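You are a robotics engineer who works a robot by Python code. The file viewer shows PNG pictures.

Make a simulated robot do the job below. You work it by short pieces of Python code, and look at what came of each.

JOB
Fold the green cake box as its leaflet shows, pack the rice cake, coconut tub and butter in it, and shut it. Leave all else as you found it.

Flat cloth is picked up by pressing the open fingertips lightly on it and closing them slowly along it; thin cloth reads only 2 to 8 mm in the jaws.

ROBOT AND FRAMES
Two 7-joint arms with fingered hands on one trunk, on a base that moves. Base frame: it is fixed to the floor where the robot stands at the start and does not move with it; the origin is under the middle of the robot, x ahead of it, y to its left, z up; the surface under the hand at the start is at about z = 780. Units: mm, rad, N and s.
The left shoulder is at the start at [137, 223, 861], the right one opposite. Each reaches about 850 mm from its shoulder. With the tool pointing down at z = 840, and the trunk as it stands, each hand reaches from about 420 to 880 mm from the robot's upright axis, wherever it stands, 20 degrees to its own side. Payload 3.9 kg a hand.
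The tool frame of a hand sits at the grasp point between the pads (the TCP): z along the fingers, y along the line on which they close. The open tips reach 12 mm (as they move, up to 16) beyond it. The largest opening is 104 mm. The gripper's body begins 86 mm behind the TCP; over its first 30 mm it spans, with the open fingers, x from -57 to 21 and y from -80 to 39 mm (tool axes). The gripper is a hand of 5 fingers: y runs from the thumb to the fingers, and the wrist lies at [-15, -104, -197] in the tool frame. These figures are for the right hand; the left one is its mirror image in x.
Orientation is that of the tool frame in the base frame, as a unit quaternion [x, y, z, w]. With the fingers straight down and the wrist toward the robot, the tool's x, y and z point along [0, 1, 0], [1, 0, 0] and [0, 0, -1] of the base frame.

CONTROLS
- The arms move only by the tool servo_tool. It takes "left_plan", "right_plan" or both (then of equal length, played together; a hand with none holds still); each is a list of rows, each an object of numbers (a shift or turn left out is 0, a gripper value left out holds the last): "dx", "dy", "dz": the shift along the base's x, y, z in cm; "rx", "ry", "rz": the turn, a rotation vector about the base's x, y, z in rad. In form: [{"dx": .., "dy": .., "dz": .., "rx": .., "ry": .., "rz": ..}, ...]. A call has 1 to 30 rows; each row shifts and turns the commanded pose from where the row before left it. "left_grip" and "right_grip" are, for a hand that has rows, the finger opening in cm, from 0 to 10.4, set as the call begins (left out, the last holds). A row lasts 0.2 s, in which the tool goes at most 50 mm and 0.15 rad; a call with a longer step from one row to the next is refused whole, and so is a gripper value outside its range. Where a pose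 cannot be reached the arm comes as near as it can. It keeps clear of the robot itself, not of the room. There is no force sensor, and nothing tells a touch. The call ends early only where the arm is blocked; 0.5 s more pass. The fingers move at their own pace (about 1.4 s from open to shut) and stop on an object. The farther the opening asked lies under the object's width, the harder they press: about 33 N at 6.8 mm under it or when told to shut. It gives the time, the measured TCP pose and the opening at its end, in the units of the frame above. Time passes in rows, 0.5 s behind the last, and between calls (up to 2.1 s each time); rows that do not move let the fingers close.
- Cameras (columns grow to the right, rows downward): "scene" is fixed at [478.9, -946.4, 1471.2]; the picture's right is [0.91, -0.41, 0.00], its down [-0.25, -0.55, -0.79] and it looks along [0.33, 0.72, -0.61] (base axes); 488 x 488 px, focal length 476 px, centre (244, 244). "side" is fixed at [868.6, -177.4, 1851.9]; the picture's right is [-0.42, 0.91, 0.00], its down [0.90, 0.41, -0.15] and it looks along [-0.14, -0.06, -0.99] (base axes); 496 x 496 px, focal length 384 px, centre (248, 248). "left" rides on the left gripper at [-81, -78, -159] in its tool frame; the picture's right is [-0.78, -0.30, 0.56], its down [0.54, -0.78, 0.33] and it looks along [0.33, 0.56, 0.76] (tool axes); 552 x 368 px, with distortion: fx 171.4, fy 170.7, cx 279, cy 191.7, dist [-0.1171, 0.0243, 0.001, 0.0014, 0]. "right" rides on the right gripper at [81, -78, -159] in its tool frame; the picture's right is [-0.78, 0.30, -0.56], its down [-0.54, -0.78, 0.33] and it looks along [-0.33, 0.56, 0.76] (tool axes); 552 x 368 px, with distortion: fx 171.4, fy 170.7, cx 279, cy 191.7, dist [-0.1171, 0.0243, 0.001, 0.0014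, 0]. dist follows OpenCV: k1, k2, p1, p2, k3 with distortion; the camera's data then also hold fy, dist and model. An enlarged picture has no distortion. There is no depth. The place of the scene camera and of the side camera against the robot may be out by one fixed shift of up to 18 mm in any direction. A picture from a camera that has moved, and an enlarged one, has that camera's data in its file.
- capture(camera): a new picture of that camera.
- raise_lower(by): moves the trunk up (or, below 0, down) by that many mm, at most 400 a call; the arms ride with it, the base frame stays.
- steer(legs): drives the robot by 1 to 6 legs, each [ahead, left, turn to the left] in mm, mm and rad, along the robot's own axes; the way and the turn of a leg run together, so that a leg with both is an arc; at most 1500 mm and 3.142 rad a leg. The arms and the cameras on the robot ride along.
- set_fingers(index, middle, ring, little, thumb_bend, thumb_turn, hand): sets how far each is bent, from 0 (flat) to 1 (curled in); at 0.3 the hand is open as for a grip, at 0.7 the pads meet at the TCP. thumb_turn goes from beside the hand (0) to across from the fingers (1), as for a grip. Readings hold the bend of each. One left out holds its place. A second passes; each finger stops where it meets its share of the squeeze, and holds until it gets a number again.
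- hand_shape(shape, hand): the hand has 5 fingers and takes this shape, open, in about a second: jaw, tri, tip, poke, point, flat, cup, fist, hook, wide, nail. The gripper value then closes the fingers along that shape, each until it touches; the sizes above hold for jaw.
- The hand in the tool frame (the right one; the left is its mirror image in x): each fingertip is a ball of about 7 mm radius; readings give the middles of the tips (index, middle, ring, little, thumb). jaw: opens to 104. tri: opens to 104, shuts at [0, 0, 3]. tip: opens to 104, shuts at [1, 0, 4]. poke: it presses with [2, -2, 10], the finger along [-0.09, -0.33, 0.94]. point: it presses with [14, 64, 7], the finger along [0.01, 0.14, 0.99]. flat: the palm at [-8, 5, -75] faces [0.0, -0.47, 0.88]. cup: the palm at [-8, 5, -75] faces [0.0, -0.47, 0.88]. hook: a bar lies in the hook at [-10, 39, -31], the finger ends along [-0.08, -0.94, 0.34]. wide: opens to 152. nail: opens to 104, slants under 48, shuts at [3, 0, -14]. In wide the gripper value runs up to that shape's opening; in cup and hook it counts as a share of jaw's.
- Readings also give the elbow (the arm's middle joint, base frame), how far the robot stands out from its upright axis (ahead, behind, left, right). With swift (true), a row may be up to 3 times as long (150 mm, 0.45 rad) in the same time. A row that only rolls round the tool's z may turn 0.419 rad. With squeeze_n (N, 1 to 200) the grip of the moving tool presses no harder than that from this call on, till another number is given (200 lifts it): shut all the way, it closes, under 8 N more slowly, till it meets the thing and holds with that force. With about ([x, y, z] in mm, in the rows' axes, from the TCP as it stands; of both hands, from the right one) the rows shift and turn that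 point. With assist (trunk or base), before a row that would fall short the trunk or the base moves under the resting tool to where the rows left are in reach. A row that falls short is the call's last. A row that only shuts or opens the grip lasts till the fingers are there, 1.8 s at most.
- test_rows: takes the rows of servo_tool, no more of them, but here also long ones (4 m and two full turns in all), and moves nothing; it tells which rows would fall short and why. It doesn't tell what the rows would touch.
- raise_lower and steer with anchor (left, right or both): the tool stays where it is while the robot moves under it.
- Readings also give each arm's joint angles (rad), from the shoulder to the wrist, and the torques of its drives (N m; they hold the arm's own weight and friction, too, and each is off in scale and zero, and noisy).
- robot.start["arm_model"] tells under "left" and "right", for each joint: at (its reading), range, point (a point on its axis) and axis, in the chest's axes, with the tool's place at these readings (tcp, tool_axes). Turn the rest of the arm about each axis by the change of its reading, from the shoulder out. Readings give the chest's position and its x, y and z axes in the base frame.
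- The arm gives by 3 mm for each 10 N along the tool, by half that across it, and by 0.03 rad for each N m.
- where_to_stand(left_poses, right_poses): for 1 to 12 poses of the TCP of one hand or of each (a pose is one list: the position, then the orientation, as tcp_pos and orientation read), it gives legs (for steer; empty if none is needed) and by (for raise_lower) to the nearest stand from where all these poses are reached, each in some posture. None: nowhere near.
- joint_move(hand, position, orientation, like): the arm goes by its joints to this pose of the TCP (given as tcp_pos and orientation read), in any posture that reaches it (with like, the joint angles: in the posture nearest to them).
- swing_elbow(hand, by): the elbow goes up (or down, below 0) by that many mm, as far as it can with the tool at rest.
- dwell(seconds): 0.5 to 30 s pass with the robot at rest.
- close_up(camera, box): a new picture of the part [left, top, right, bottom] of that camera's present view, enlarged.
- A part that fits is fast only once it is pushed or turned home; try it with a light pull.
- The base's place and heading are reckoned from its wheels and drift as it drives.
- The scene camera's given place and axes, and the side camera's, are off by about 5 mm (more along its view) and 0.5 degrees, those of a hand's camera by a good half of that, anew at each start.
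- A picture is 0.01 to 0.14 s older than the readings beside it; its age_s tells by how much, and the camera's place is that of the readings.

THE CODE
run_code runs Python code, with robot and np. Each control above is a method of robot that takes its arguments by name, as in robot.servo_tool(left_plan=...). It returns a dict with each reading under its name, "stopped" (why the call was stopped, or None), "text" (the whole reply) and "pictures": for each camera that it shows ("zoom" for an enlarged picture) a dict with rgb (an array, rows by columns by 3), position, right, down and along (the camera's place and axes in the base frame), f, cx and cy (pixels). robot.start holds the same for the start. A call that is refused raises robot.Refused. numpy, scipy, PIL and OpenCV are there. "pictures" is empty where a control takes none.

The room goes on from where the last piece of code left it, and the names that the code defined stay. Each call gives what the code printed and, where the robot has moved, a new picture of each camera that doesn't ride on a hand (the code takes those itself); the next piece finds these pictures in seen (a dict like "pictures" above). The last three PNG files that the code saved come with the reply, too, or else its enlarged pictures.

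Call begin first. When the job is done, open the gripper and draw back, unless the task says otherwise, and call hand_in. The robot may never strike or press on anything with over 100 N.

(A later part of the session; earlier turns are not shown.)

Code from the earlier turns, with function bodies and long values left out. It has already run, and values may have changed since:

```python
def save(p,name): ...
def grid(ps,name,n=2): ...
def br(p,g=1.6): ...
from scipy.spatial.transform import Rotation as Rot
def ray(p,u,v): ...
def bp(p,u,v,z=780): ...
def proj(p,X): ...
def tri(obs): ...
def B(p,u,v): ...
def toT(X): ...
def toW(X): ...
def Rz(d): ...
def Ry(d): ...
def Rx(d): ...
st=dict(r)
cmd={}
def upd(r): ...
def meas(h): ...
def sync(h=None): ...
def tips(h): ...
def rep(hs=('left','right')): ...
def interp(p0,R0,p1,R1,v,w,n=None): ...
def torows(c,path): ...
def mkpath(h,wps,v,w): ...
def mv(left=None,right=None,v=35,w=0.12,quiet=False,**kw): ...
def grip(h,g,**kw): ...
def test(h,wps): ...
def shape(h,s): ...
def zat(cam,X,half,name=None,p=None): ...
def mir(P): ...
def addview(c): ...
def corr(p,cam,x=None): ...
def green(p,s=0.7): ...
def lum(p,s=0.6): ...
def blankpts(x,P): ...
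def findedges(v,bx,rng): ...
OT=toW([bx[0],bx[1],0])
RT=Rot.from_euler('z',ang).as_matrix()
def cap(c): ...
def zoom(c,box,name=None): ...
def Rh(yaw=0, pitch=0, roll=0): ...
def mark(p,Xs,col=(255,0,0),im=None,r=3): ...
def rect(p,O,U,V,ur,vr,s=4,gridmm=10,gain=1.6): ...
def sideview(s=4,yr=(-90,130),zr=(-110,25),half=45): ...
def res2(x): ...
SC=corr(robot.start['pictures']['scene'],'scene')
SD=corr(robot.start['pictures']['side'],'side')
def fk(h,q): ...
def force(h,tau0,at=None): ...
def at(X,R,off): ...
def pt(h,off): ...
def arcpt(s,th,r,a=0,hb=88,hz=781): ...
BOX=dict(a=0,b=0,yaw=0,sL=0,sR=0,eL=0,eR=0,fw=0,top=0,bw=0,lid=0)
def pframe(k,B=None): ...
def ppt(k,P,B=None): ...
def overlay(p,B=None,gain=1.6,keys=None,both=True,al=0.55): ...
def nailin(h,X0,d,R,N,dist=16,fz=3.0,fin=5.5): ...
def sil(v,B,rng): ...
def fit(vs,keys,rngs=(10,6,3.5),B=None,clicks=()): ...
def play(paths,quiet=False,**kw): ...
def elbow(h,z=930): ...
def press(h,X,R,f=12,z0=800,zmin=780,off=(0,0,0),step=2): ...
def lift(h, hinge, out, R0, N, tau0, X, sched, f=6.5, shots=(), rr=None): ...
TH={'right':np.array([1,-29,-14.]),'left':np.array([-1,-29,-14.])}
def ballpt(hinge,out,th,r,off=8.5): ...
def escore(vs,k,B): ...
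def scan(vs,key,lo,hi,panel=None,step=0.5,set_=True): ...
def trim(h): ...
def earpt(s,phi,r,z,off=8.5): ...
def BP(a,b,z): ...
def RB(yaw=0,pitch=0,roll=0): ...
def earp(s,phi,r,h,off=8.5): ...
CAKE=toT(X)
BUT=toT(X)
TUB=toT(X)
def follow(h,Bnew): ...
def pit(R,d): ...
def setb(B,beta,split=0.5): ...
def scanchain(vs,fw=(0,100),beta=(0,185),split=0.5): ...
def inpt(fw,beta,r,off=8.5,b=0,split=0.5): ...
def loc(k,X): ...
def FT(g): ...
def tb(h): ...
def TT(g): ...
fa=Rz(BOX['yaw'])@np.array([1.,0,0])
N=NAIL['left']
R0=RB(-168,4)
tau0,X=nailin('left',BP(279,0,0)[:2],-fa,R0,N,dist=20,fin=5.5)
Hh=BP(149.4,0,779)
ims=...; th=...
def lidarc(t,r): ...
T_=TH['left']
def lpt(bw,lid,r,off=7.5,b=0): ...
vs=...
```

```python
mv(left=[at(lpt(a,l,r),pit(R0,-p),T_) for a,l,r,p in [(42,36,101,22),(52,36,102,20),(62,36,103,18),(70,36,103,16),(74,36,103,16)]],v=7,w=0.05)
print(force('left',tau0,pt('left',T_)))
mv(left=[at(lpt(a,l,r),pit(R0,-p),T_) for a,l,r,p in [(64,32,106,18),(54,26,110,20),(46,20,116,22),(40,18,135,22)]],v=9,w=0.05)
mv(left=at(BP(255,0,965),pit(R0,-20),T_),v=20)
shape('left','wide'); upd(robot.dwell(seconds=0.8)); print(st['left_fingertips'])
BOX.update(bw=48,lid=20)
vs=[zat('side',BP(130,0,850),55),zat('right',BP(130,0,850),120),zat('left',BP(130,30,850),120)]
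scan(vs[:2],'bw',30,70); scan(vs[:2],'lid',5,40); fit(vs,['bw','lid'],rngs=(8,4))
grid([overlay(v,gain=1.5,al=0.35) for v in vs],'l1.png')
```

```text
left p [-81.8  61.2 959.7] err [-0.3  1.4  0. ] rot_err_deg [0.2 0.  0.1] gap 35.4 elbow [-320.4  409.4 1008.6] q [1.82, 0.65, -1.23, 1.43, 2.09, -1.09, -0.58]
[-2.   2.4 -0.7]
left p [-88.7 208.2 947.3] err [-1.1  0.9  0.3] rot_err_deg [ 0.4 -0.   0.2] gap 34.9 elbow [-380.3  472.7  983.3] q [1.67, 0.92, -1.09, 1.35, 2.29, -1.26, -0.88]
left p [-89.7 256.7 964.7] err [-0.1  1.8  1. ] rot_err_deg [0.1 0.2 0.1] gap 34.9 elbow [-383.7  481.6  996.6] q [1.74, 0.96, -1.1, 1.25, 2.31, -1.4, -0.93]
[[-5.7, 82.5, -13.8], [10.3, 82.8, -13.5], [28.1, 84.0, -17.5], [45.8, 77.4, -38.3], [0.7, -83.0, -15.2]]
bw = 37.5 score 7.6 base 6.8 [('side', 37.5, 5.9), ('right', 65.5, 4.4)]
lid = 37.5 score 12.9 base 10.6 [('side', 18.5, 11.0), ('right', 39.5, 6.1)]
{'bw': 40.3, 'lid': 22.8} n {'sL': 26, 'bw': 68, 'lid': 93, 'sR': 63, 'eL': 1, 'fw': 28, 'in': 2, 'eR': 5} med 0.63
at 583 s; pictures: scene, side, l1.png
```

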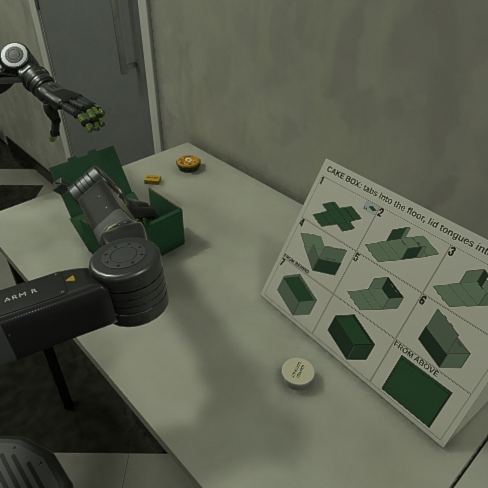

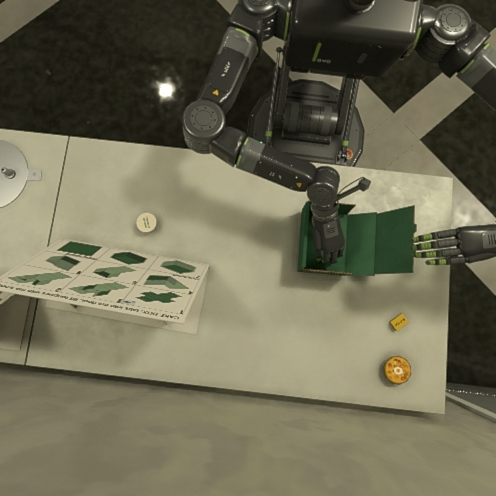

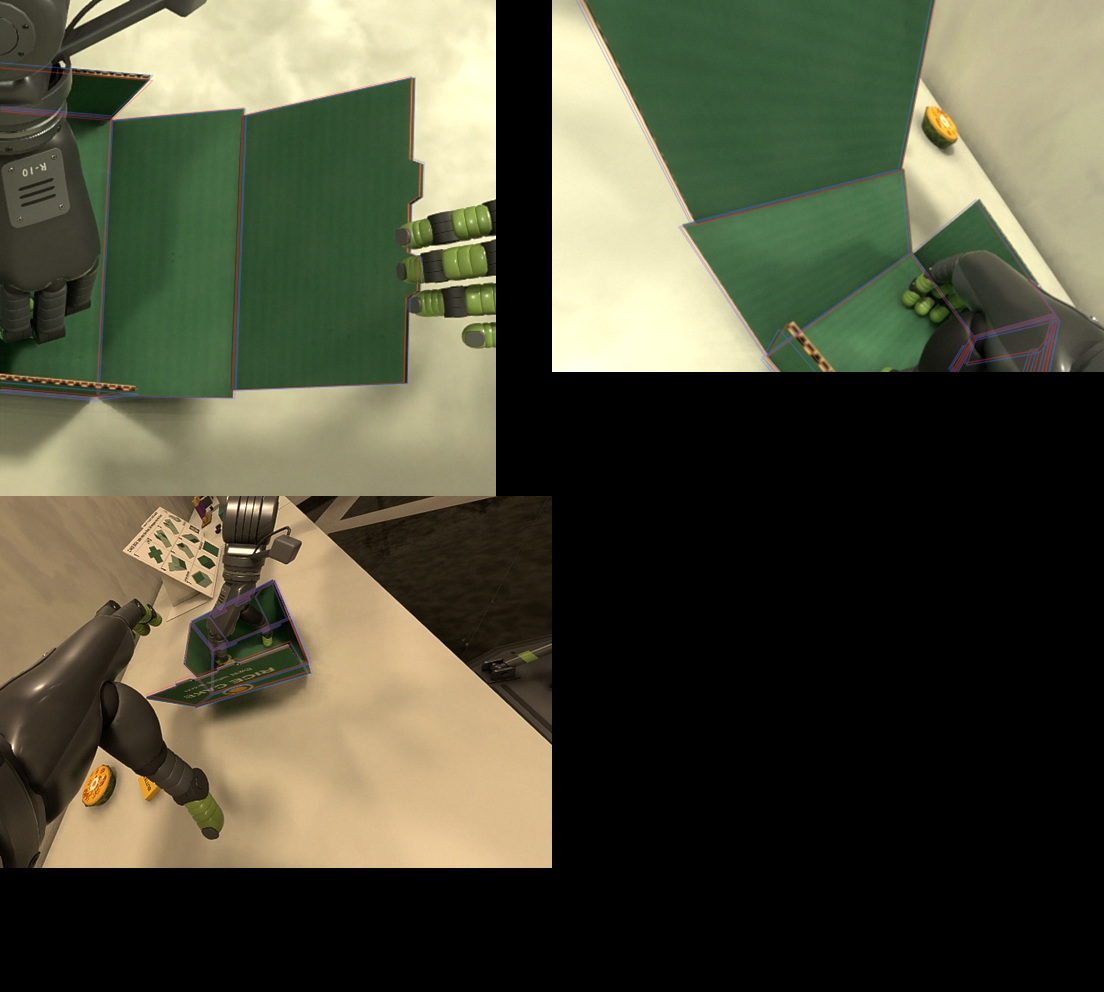

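```python
upd(robot.set_fingers(thumb_bend=0.95,hand='left')); upd(robot.dwell(seconds=2)); print(st['left_fingertips'],st['left_bend'])
WT=np.array([10,83,-13.6]); RW=pit(RB(-176,0),-20)
def wpt(bw,r,off=8.5,b=0): return ppt('bw',[64.3+r,b,-off],{**BOX,'bw':bw})
sync('left')
print(test('left',[at(BP(225,0,900),RW,WT),at(BP(190,0,830),RW,WT),at(wpt(40,72),RW,WT),at(wpt(90,72),RW,WT),at(wpt(128,72),RW,WT)]))
mv(left=at(BP(235,0,950),RW,WT),v=20); elbow('left',990)
mv(left=at(BP(215,0,830),RW,WT),v=15); elbow('left',925)
mv(left=at(wpt(40,76,off=13),RW,WT),v=12); tau0=np.array(st['left_joint torques'])
print(tb('left'))
mv(left=[at(wpt(a,74),RW,WT) for a in (45,55,65,75,84)],v=6)
print(force('left',tau0)); BOX['bw']=84
vs=[zat('side',BP(60,0,880),55),zat('right',BP(70,60,850),100),zat('left',BP(80,40,850),100)]
grid([overlay(v,gain=1.5,al=0.35) for v in vs],'l1.png')
mv(left=[at(wpt(a,74),RW,WT) for a in (70,58,46)],v=8)
```

```text
[[-5.7, 82.5, -13.8], [10.3, 82.8, -13.5], [28.1, 84.0, -17.5], [47.3, 77.4, -38.6], [0.6, 24.4, -13.6]] [0.15, 0.16, 0.12, 0.0, 1.0, 0.9]
every row is in reach
left fingertips at the last pose, as now bent (base frame): [[602.0, -32.0, 844.0], [618.0, -27.0, 843.0], [634.0, -19.0, 846.0], [646.0, 1.0, 863.0], [586.0, 20.0, 823.0]]
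left p [-116.   338.1  907.2] err [ 0.   0.3 -2. ] rot_err_deg [-0.1 -0.1 -0.2] gap 42.9 elbow [-411.   496.3  985.5] q [1.65, 1.03, -1.09, 1.13, 2.33, -1.6, -1.24]
left p [-114.5  316.8  789.1] err [ 0.7 -1.  -0.1] rot_err_deg [-0.2 -0.  -0.2] gap 42.9 elbow [-420.2  493.3  938.7] q [1.42, 1.03, -1.13, 1.19, 2.34, -1.41, -1.42]
left p [-112.4  233.9  780.8] err [-0.8  0.1  0.7] rot_err_deg [-0.1  0.2 -0.2] gap 42.9 elbow [-404.7  484.7  932.2] q [1.41, 0.97, -1.17, 1.36, 2.28, -1.22, -1.28]
[[130.6  16.7 822.2]
 [131.2   0.7 821.5]
 [132.5 -17.2 825.2]
 [147.1 -36.  842.2]
 [184.8  14.2 802.4]]
left p [-109.6  183.8  814.2] err [-0.   0.4  0.3] rot_err_deg [-0.2 -0.  -0.2] gap 41.1 elbow [-383.8  474.6  942.5] q [1.49, 0.92, -1.2, 1.45, 2.24, -1.15, -1.12]
[-0.9  1.5 -0.7]
left p [-111.5  223.3  787.7] err [-0.3 -1.5 -0.8] rot_err_deg [-0.3 -0.  -0.2] gap 42.3 elbow [-397.9  480.8  933. ] q [1.42, 0.96, -1.17, 1.39, 2.27, -1.21, -1.24]
at 597 s; pictures: scene, side, l1.png
```

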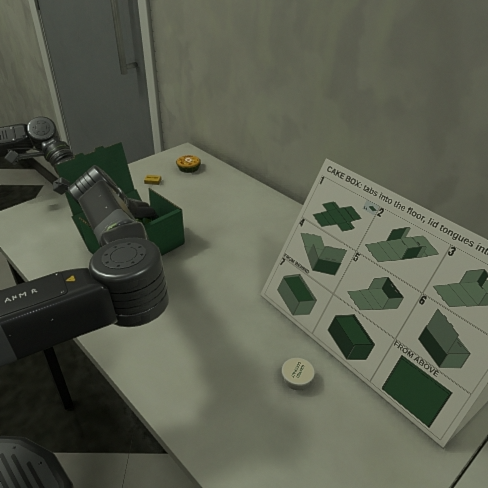

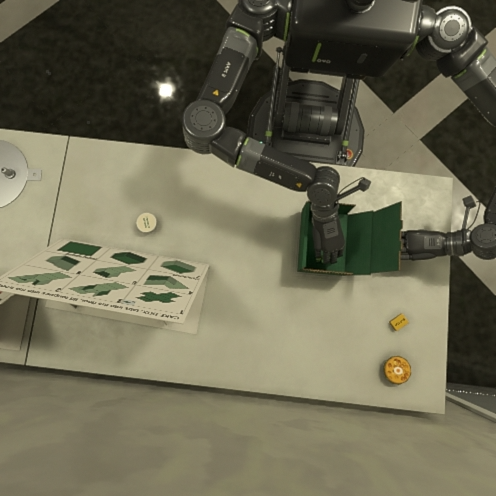

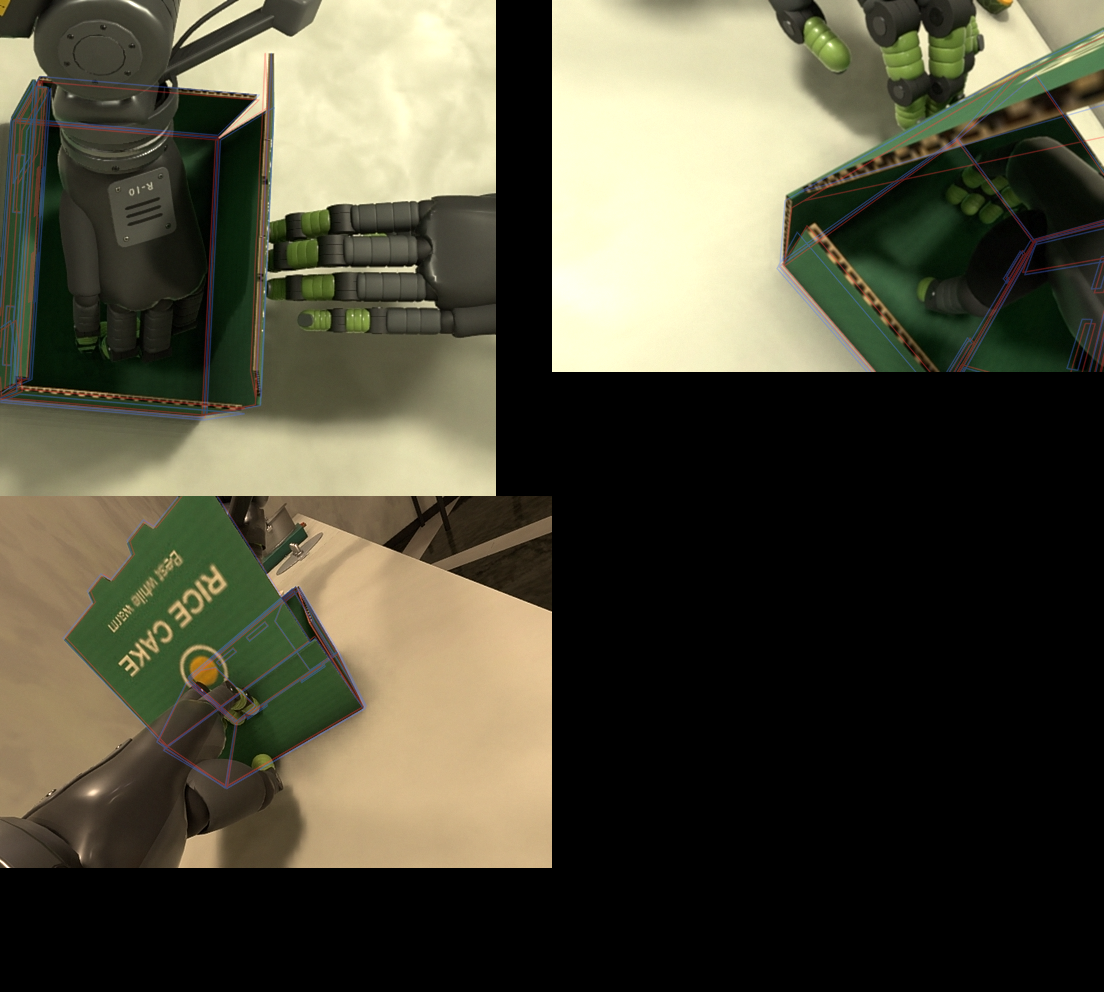

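```python
mv(right=(cmd['right'][0]+[0,0,22],None),v=6,quiet=True); sync('right')
mv(right=(BP(4,3,935),None),v=15)
mv(right=(BP(-170,0,935),RB(-20,15)))
shape('right','wide'); upd(robot.dwell(seconds=0.8)); upd(robot.set_fingers(thumb_bend=0.95,hand='right')); upd(robot.dwell(seconds=2)); print(st['right_fingertips'])
vs=[zat('side',BP(40,0,820),75),cap('right'),cap('left')]; BOX['bw']=50; fit(vs,['a','b','yaw','bw','lid'],rngs=(6,3))
WR=np.array([-10,83,-13.6]); RF=pit(RB(-3,0),25); sync('right')
mv(right=at(BP(-95,0,900),RF,WR),v=20); elbow('right',950)
mv(right=[at(BP(-85,0,855),RF,WR),at(BP(-75,0,855),RF,WR)],v=8); tauR=np.array(st['right_joint torques']); print(tb('right'))
sync('left'); tau0=np.array(st['left_joint torques'])
for a in (55,62,70,78,84,88,92,96):
    mv(left=at(wpt(a,72),RW,WT),v=4,quiet=True); F=force('left',tau0); print(a,F,force('right',tauR))
    if np.linalg.norm(F)>6.5: break
BOX['bw']=a
vs=[zat('side',BP(20,0,880),55),zat('scene',BP(20,40,860),55),zat('left',BP(60,60,850),90),zat('right',BP(20,40,850),90)]
grid([overlay(v,gain=1.5,al=0.35) for v in vs],'l1.png')
```

```text
right p [-89.4  34.7 934.3] err [ 1.1 -0.4 -0.7] rot_err_deg [0. 0. 0.] gap 59.3 elbow [-287.2 -302.1 1085.9] q [2.07, 0.32, -1.51, 1.57, 1.33, -1.29, 0.88]
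right p [ -81.6 -139.9  933.2] err [-1.3 -1.3 -1.8] rot_err_deg [-0.1 -0.1  0.1] gap 59.3 elbow [-355.4 -445.2  997.8] q [1.75, 0.81, -1.17, 1.48, 2.01, -1.17, -0.64]
[[6.0, 82.6, -14.2], [-10.9, 82.6, -12.9], [-28.6, 82.3, -16.7], [-46.8, 76.2, -36.7], [-0.8, 24.4, -13.4]]
{'a': -87.5, 'b': 24.8, 'yaw': 92.3, 'bw': 48.7, 'lid': 23.4} n {'sL': 52, 'fw': 48, 'in': 5, 'bw': 46, 'lid': 110, 'sR': 81, 'eR': 7} med 0.27
right p [ -94.9 -138.7  853.6] err [0.1 0.8 0.8] rot_err_deg [ 0.1 -0.   0.1] gap 43.0 elbow [-355.6 -436.1  932.2] q [1.5, 0.77, -1.09, 1.33, 2.26, -1.27, -1.13]
elbow right [-352.9 -438.9  949. ] None
right p [ -95.2 -119.8  808.6] err [ 0.7 -0.3  0.8] rot_err_deg [ 0.1 -0.   0.2] gap 42.7 elbow [-351.5 -431.7  933.4] q [1.5, 0.76, -1.24, 1.34, 2.33, -1.14, -1.24]
[[ -75.3   15.6  856.6]
 [ -75.4   -1.3  855.1]
 [ -78.1  -18.9  858. ]
 [ -93.2  -37.4  872.7]
 [-128.1   11.7  831.9]]
55 [ 0.2 -0.  -0.1] [ 0.2  0.2 -0. ]
62 [0.  0.3 0.1] [ 0.1  0.2 -0. ]
70 [-0.6  1.2  0.3] [ 0.2 -0.1  0. ]
78 [-0.2  0.5 -0.1] [-0.3 -0.4  0.3]
84 [-1.1  1.8  0.3] [ 0.3 -0.6  0.2]
88 [-0.9  2.4  0.6] [ 0.2 -0.4  0.2]
92 [-0.9  2.3  0.4] [ 0.3 -0.3  0. ]
96 [-1.   5.7  0.8] [ 0.2 -3.1  0.9]
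at 620 s; pictures: scene, side, l1.png
```

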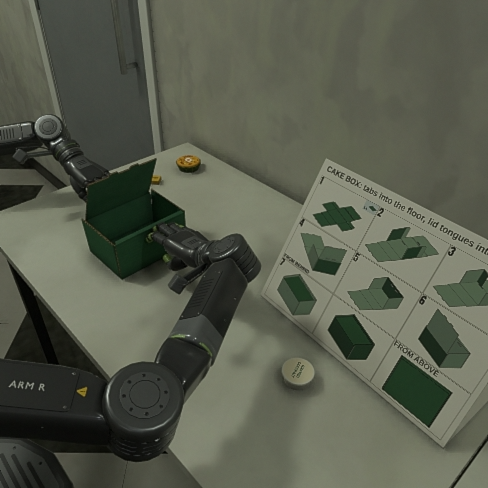

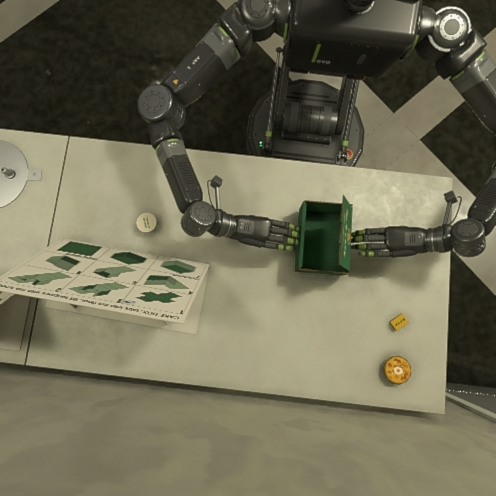

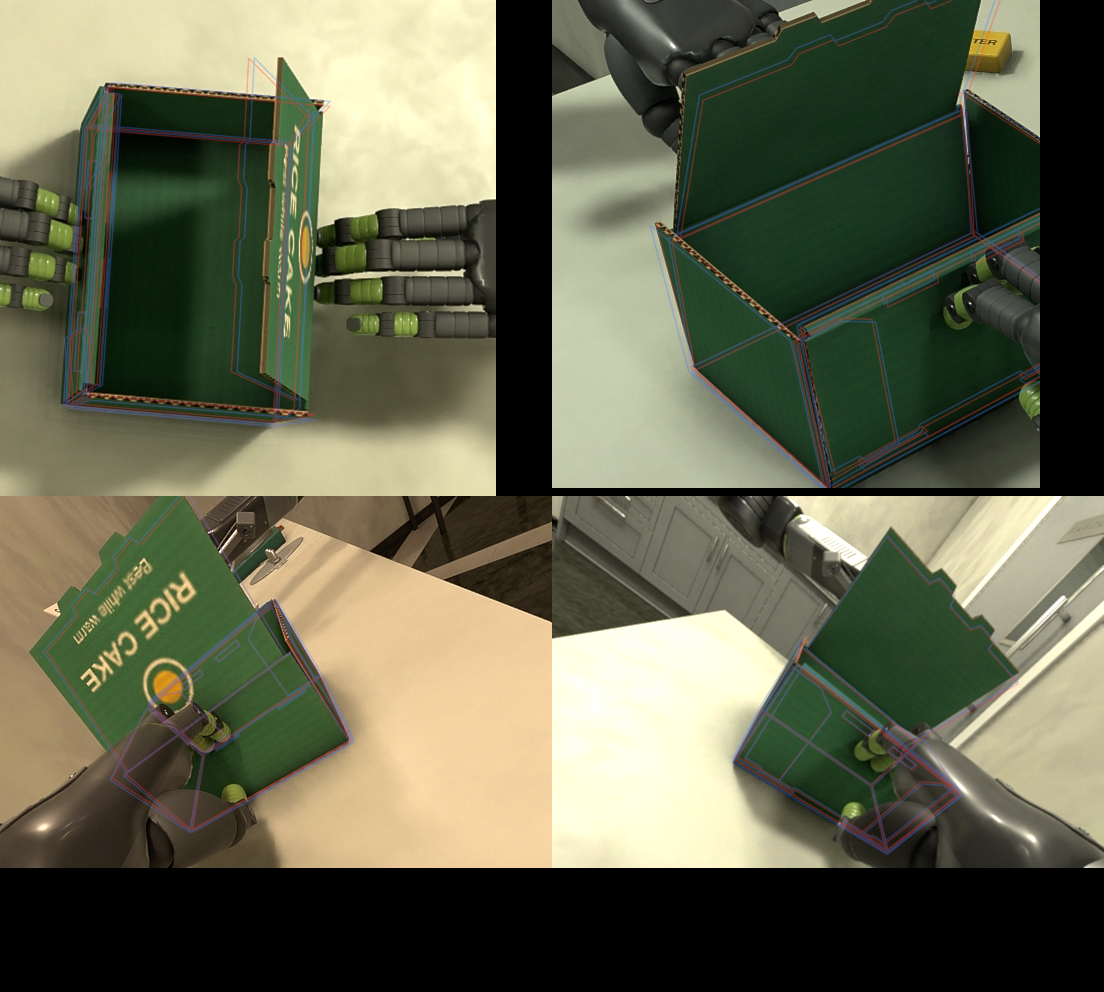

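```python
mv(left=[at(wpt(a,72),RW,WT) for a in (88,78,68,58,48)],v=6,quiet=True)
mv(left=at(BP(215,0,835),RW,WT),right=at(BP(-110,0,865),RF,WR),v=15)
mv(left=at(BP(235,0,960),RW,WT),right=at(BP(-130,0,950),RF,WR),v=25)
shape('left','tri'); shape('right','tri'); grip('left',104); grip('right',104)
mv(left=((60,330,960),Rh(-15,0)),right=((-130,-330,940),Rh(0,0)))
BOX.update(bw=56,lid=23)
vs=[zat('side',BP(40,0,820),75),cap('right'),cap('left')]; fit(vs,['a','b','yaw','bw','lid'],rngs=(10,6,3))
vz=[zat('side',BP(20,0,840),55)]; scan(vz,'sL',75,100); scan(vz,'sR',75,100)
print(st['left_fingertips'],st['right_fingertips'])
zc=zat('left',CAKE,31); zb=zat('left',BUT,31); zt=zat('right',TUB,31)
grid([overlay(vz[0],gain=1.5,al=0.35),mark(zc,[CAKE]),mark(zb,[BUT]),mark(zt,[TUB])],'l1.png')
```

```text
left p [-115.5  312.8  794.3] err [-0.4  1.3  0.1] rot_err_deg [-0.1 -0.1 -0.1] gap 43.2 elbow [-417.2  497.1  937. ] q [1.41, 1.04, -1.11, 1.22, 2.33, -1.41, -1.4]
right p [ -92.9 -154.7  818.5] err [ 1.5 -0.3  0.7] rot_err_deg [ 0.1 -0.   0.1] gap 42.8 elbow [-362.2 -443.1  936.3] q [1.51, 0.8, -1.21, 1.29, 2.35, -1.23, -1.27]
left p [-116.2  332.1  918.5] err [-0.3  0.7 -0.7] rot_err_deg [-0.2  0.1 -0.2] gap 43.2 elbow [-408.   496.1  987.4] q [1.69, 1.04, -1.11, 1.15, 2.34, -1.6, -1.22]
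right p [ -92.6 -174.9  903.3] err [ 1.1 -0.4  0.5] rot_err_deg [0.1 0.1 0.1] gap 42.5 elbow [-359.9 -449.5  972.8] q [1.66, 0.83, -1.18, 1.27, 2.38, -1.35, -1.15]
left p [ 57.8 331.4 958.3] err [-2.2  1.4 -1.7] rot_err_deg [ 0.5  0.1 -0.3] gap 103.8 elbow [-324.5  409.8 1062.9] q [2.02, 0.65, -1.42, 0.84, 1.55, -1.25, -0.07]
right p [-129.5 -330.1  940.9] err [ 0.5 -0.1  0.9] rot_err_deg [ 0.1 -0.1  0.2] gap 97.0 elbow [-464.9 -521.  1039. ] q [2.05, 1.21, -1.43, 1.89, 1.36, -1.39, 0.69]
{'a': -87.8, 'b': 22.1, 'yaw': 92.2, 'bw': 58.3, 'lid': 25.1} n {'sL': 38, 'fw': 34, 'bw': 48, 'lid': 52, 'sR': 78, 'eR': 7} med 0.5
sL = 88.5 score 20.0 base 2.9 [('side', 88.5, 25.9)]
sR = 88.5 score 28.3 base 2.4 [('side', 88.5, 34.9)]
[[-8.7, 57.7, 2.9], [9.0, 59.0, 4.5], [25.3, -6.7, -55.0], [36.7, -7.8, -62.1], [0.2, -58.8, 0.5]] [[9.0, 57.9, 3.5], [-8.7, 59.2, 4.1], [-24.9, -7.1, -54.6], [-35.3, -7.8, -62.0], [0.3, -59.1, 1.2]]
at 638 s; pictures: scene, side, l1.png
```

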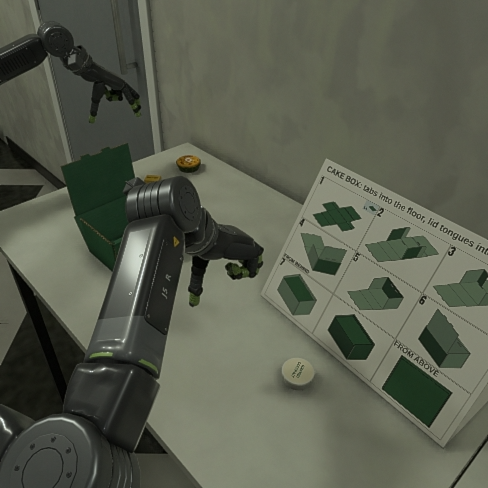

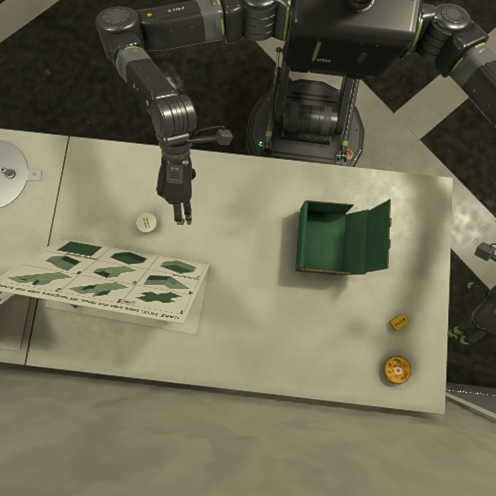

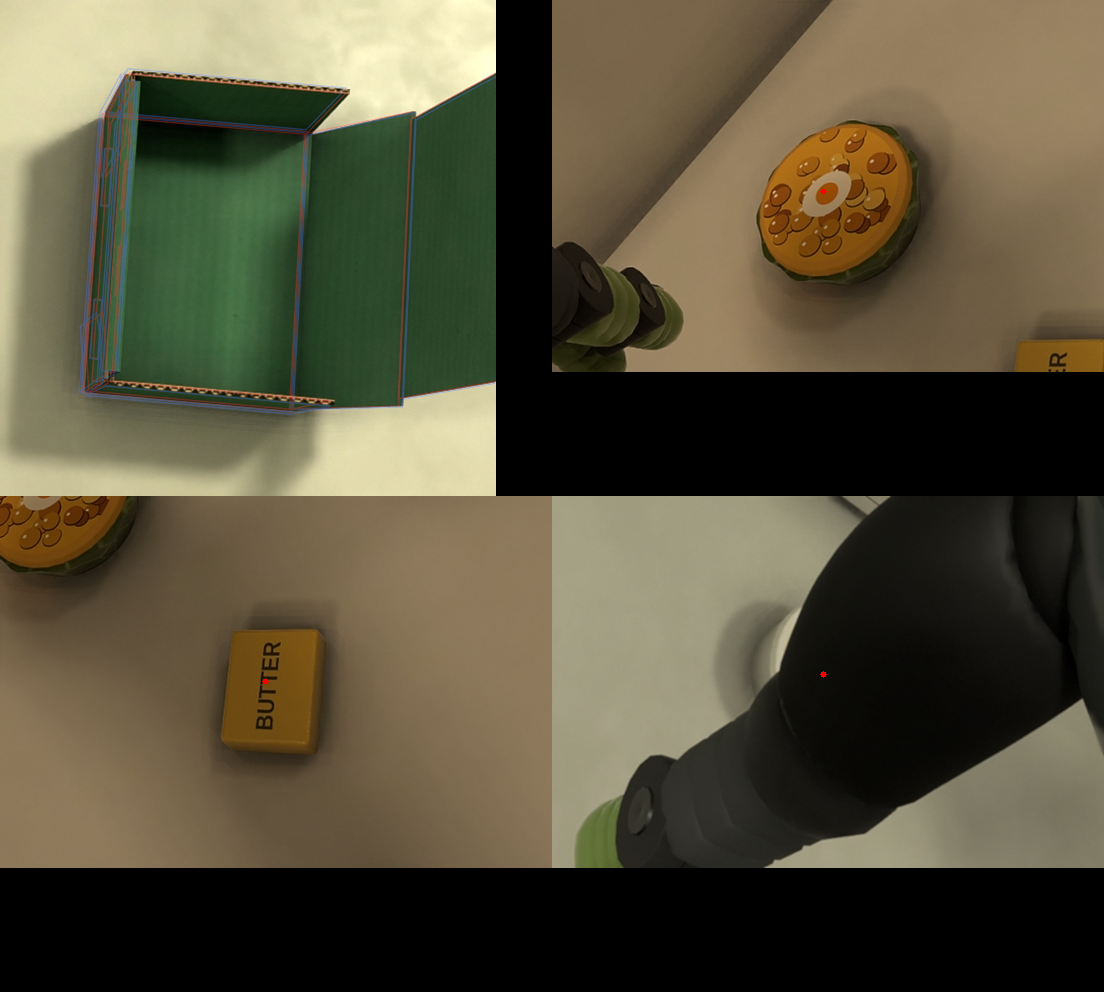

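```python
print(test('left',[((225,253,880),Rh(-5,0)),((225,253,797),Rh(-5,0))]))
def qW(R): return Rot.from_matrix(RT@R).as_quat().tolist()
r=robot.where_to_stand(left_poses=[[*toW((225,253,797)).tolist(),*qW(Rh(-5,0))],[*toW((225,253,900)).tolist(),*qW(Rh(-5,0))],[*toW(BP(0,0,800)).tolist(),*qW(Rh(0,0))]]); print(r['text'])
ims=[rect(zat('side',CAKE,41),[0,0,805],[0,-1,0],[-1,0,0],(-305,-200),(-280,-175),s=4.5,gain=1.3),
     rect(zat('scene',CAKE,41),[CAKE[0],CAKE[1],0],toT(SC['right']+OT),[0,0,-1],(-50,50),(-835,-755),s=4.5,gain=1.6),
     rect(zat('side',TUB,41),[0,0,802.6],[0,-1,0],[-1,0,0],(410,515),(25,130),s=4.5,gain=1.1),
     rect(zat('scene',TUB,41),[TUB[0],TUB[1],0],toT(SC['right']+OT),[0,0,-1],(-50,50),(-845,-745),s=4.5,gain=1.3)]
grid(ims,'l1.png')
```

```text
left hand would fall short: row 1, 2 (row 1: the arm is stretched; short by 130.0 mm and 0.105 rad; no clear posture reaches the last pose from here; it does with the base 200.0 mm ahead and 0.0 to the left; with assist the robot looks for a place from which the rows are in reach)
left fingertips at the last pose, as now bent (base frame): [[915.0, 259.0, 793.0], [912.0, 277.0, 792.0], [845.0, 278.0, 851.0], [841.0, 290.0, 859.0], [798.0, 242.0, 795.0]]
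legs: [[225.0, 0.0, 0.0]]
by: 0.0
at 642 s; pictures: scene, side, l1.png
```

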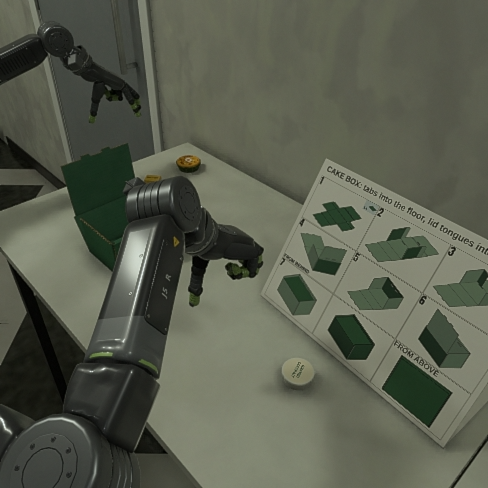

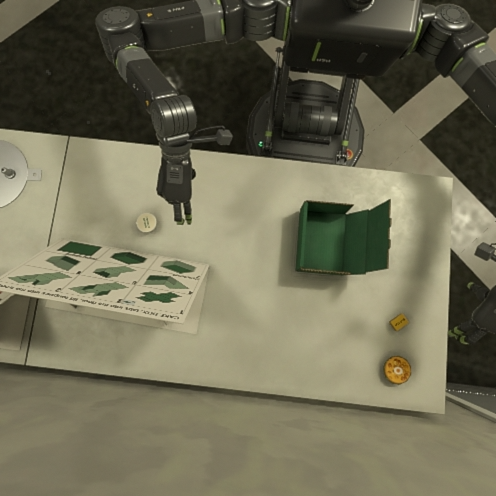

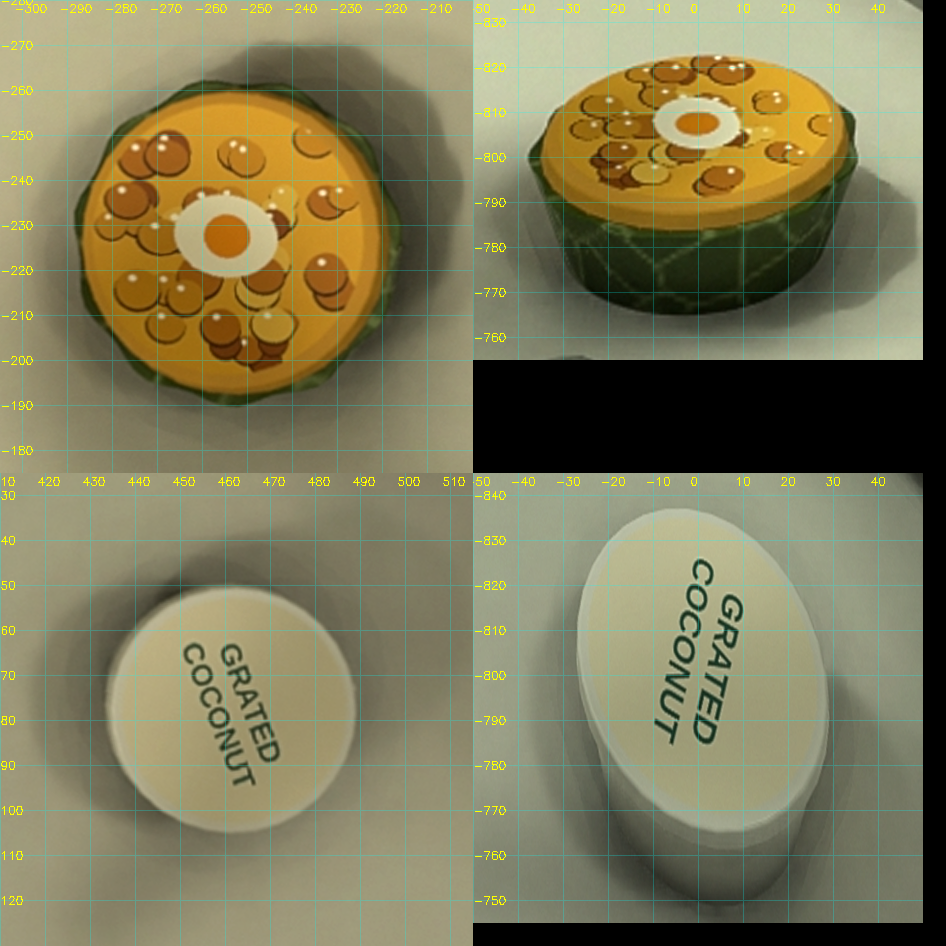

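```python
print('leg foot',toT(bp(SC,70,407,0)),'base sides',toT(bp(SD,248,140,300)),toT(bp(SD,364,150,300)))
mv(left=((0,280,960),Rh(-10,0)),right=((-195,-230,950),Rh(15,10)))
p=cap('right'); grid([br(p,1.5),br(cap('left'),1.5),br(zoom('side',[230,20,400,190]),1.8)],'l1.png')
print(st['robot x, y, heading'],toT([*st['robot x, y, heading'][:2],0]))
```

```text
leg foot [-282.4  333.8    0. ] base sides [-576.1 -242.2  300. ] [-595.2  248.9  300. ]
left p [  0.2 280.6 959.5] err [ 0.2  0.6 -0.5] rot_err_deg [ 0.5  0.3 -0.4] gap 103.8 elbow [-358.4  448.4 1068.3] q [2.07, 0.8, -1.49, 1.32, 1.45, -1.27, 0.37]
right p [-194.8 -229.2  950.3] err [0.2 0.8 0.3] rot_err_deg [0.2 0.  0.2] gap 97.0 elbow [-480.3 -528.3 1038.6] q [2.09, 1.25, -1.4, 2.28, 1.34, -1.26, 0.83]
[83.3, -255.5, 0.305] [-667.3    2.1    0. ]
at 646 s; pictures: scene, side, l1.png
```

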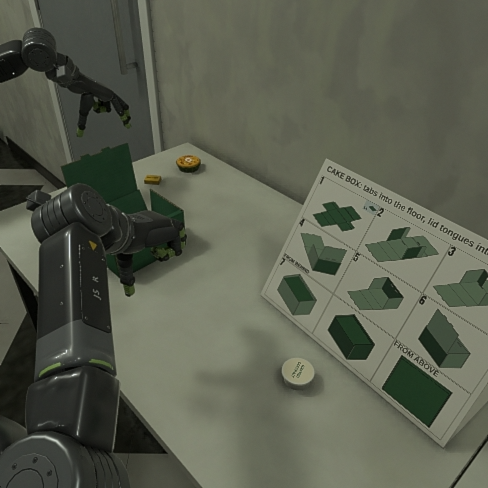

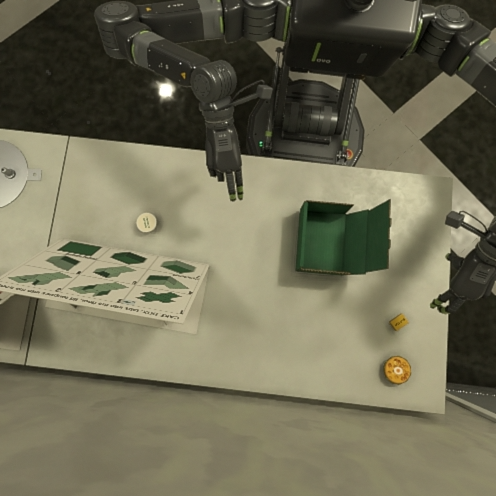

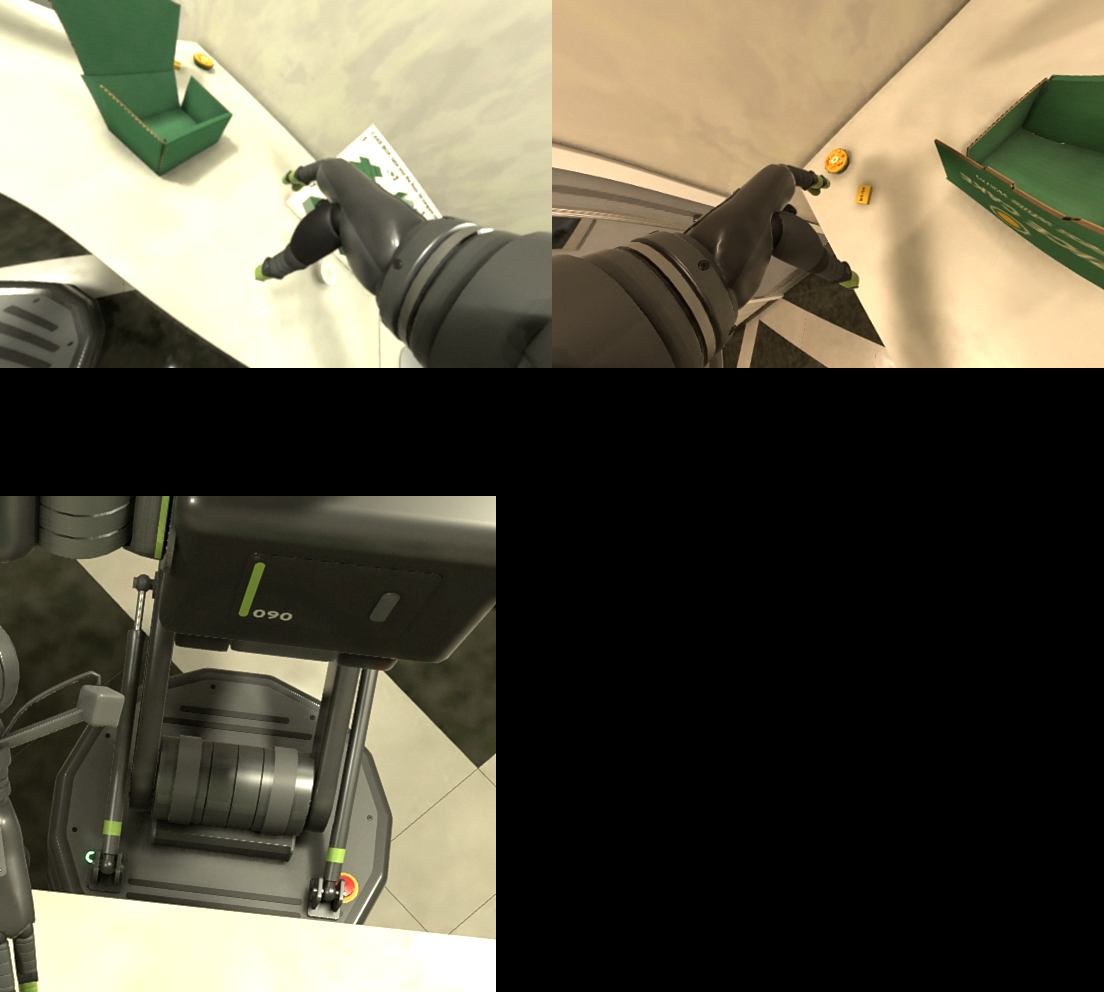

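```python
r=upd(robot.steer(legs=[[150,0,0]])); print(r['stopped'],toT([*st['robot x, y, heading'][:2],0]),st['robot x, y, heading']); sync(); rep()
RC=Rh(-5,0)
print(test('left',[((226,253,880),RC),((226,253,797),RC)]))
mv(left=((215,253,880),RC),left_grip=9.4)
zc=zat('left',CAKE,40)
im=rect(zc,[0,0,807.9],[0,-1,0],[-1,0,0],(-305,-200),(-280,-175),s=4.5,gain=1.5)
grid([im,mark(zc,[CAKE])],'l1.png'); print(st['left_fingertips'])
```

```text
None [-516.6    4.4    0. ] [226.1, -207.4, 0.309]
left p [149.2 281.1 959.2] err [0. 0. 0.] rot_err_deg [0. 0. 0.] gap 103.8 elbow [-208.3  446.5 1069.1] q [2.07, 0.8, -1.49, 1.33, 1.45, -1.27, 0.37]
right p [ -43.4 -229.   950. ] err [0. 0. 0.] rot_err_deg [0. 0. 0.] gap 97.0 elbow [-327.7 -525.  1038.4] q [2.09, 1.26, -1.4, 2.28, 1.34, -1.26, 0.83]
every row is in reach
left fingertips at the last pose, as now bent (base frame): [[918.0, 260.0, 794.0], [915.0, 277.0, 793.0], [847.0, 278.0, 852.0], [843.0, 290.0, 859.0], [801.0, 242.0, 796.0]]
left p [216.1 253.  880.5] err [ 1.1 -0.   0.5] rot_err_deg [-0.1  0.1  0.2] gap 95.8 elbow [-165.8  397.9 1036.4] q [1.92, 0.61, -1.52, 1.09, 1.34, -1.12, 0.44]
[[-7.5, 50.8, 4.7], [9.0, 53.8, 3.6], [25.3, -6.7, -55.0], [36.7, -7.8, -62.1], [-0.2, -55.8, 2.6]]
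at 653 s; pictures: scene, side, l1.png
```

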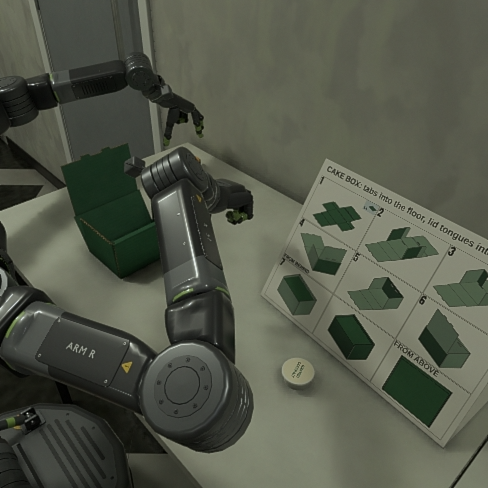

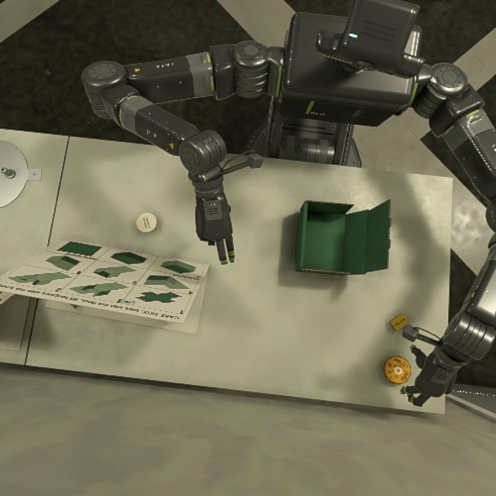

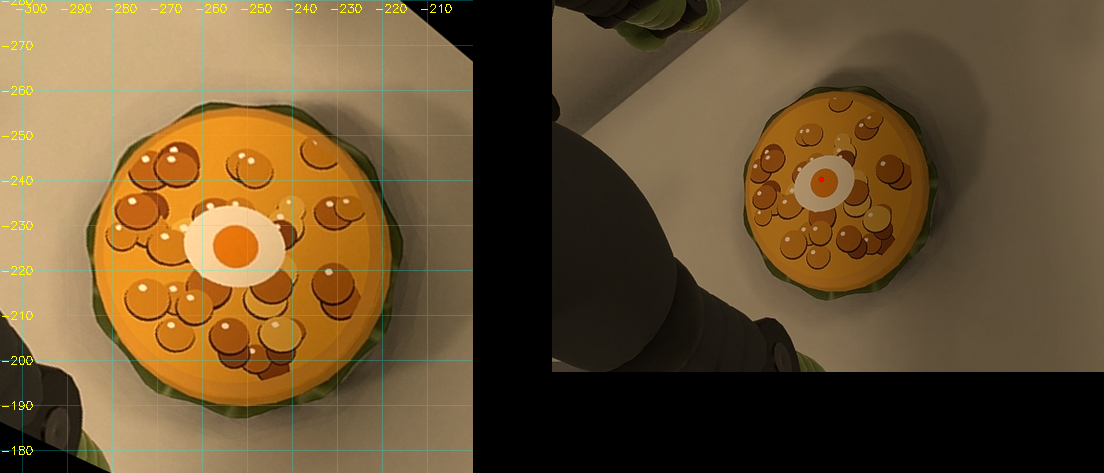

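```python
mv(left=((226,252.5,840),RC),v=15,quiet=True); t0=np.array(st['left_joint torques'])
mv(left=((226,252.5,797),RC),v=7); print(tips('left'))
ims=[cap('left')]
grip('left',0,squeeze_n=8); upd(robot.dwell(seconds=0.6)); print(st['left_finger_gap'],st['left_fingertips'])
ims.append(br(zat('left',[226,252,800],50),1.5))
mv(left=((226,252.5,830),RC),v=6); print(st['left_finger_gap'])
ims+=[br(zat('left',[226,252,833],50),1.5),br(zat('scene',[226,252,833],41),1.8)]
grid(ims,'l1.png')
```

```text
left p [226.1 252.1 797.5] err [ 0.1 -0.4  0.5] rot_err_deg [-0.1 -0.1  0. ] gap 95.8 elbow [-159.8  391.3  998.6] q [1.79, 0.6, -1.56, 1.05, 1.28, -0.97, 0.46]
[[275.9 239.5 792.3]
 [280.5 256.4 794. ]
 [221.6 278.  852.5]
 [221.5 289.4 859.5]
 [170.5 256.7 794.8]]
64.6 [[-8.1, 45.3, 6.4], [9.4, 35.1, 3.9], [24.6, -6.0, -64.4], [36.7, -6.2, -69.3], [0.8, -34.9, 2.8]]
left p [227.1 252.1 829.5] err [ 1.1 -0.4 -0.5] rot_err_deg [-0.1 -0.1  0.2] gap 55.1 elbow [-155.5  391.6 1015.2] q [1.85, 0.59, -1.56, 1.05, 1.32, -1.02, 0.44]
55.1
at 665 s; pictures: scene, side, l1.png
```

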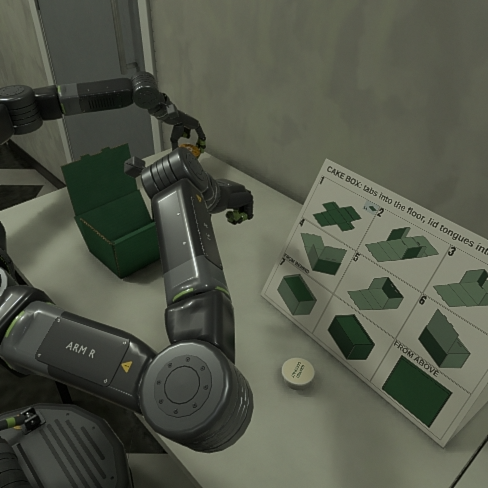

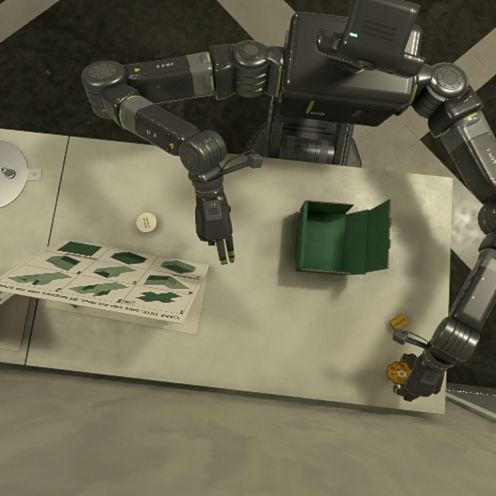

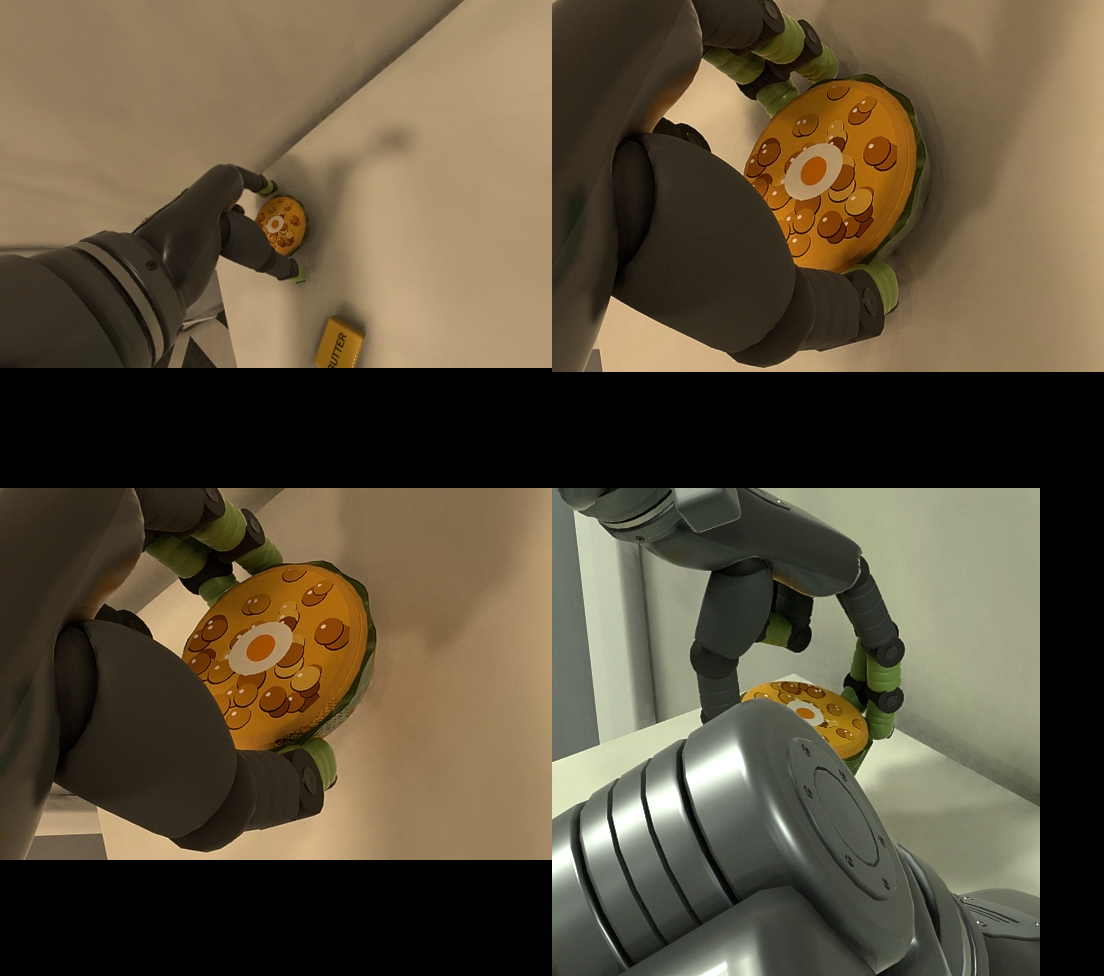

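```python
print(st['left_fingertips'],st['left_bend'],st['left_finger_gap'])
upd(robot.dwell(seconds=1.5)); print(st['left_fingertips'],st['left_finger_gap'])
za=zat('left',[226,252,833],50); zb=zat('side',[226,252,833],41); zs=zat('scene',[226,252,833],41)
grid([mark(za,tips('left')[[0,1,4]],im=br(za,1.6)),br(zb,1.5),mark(zs,tips('left')[[0,1,4]],im=br(zs,1.8)),br(zat('right',[226,252,833],31),1.3)],'l1.png')
```

```text
[[-8.6, 40.7, 5.7], [8.8, 31.2, 3.7], [25.3, -5.1, -66.5], [36.2, -6.3, -71.0], [-0.3, -30.6, 3.0]] [0.44, 0.51, 1.0, 1.0, 0.51, 1.0] 55.1
[[-8.6, 40.7, 5.7], [8.8, 31.2, 3.7], [25.3, -5.1, -66.5], [36.2, -6.3, -71.0], [-0.3, -30.6, 3.0]] 54.6
at 671 s; pictures: scene, side, l1.png
```

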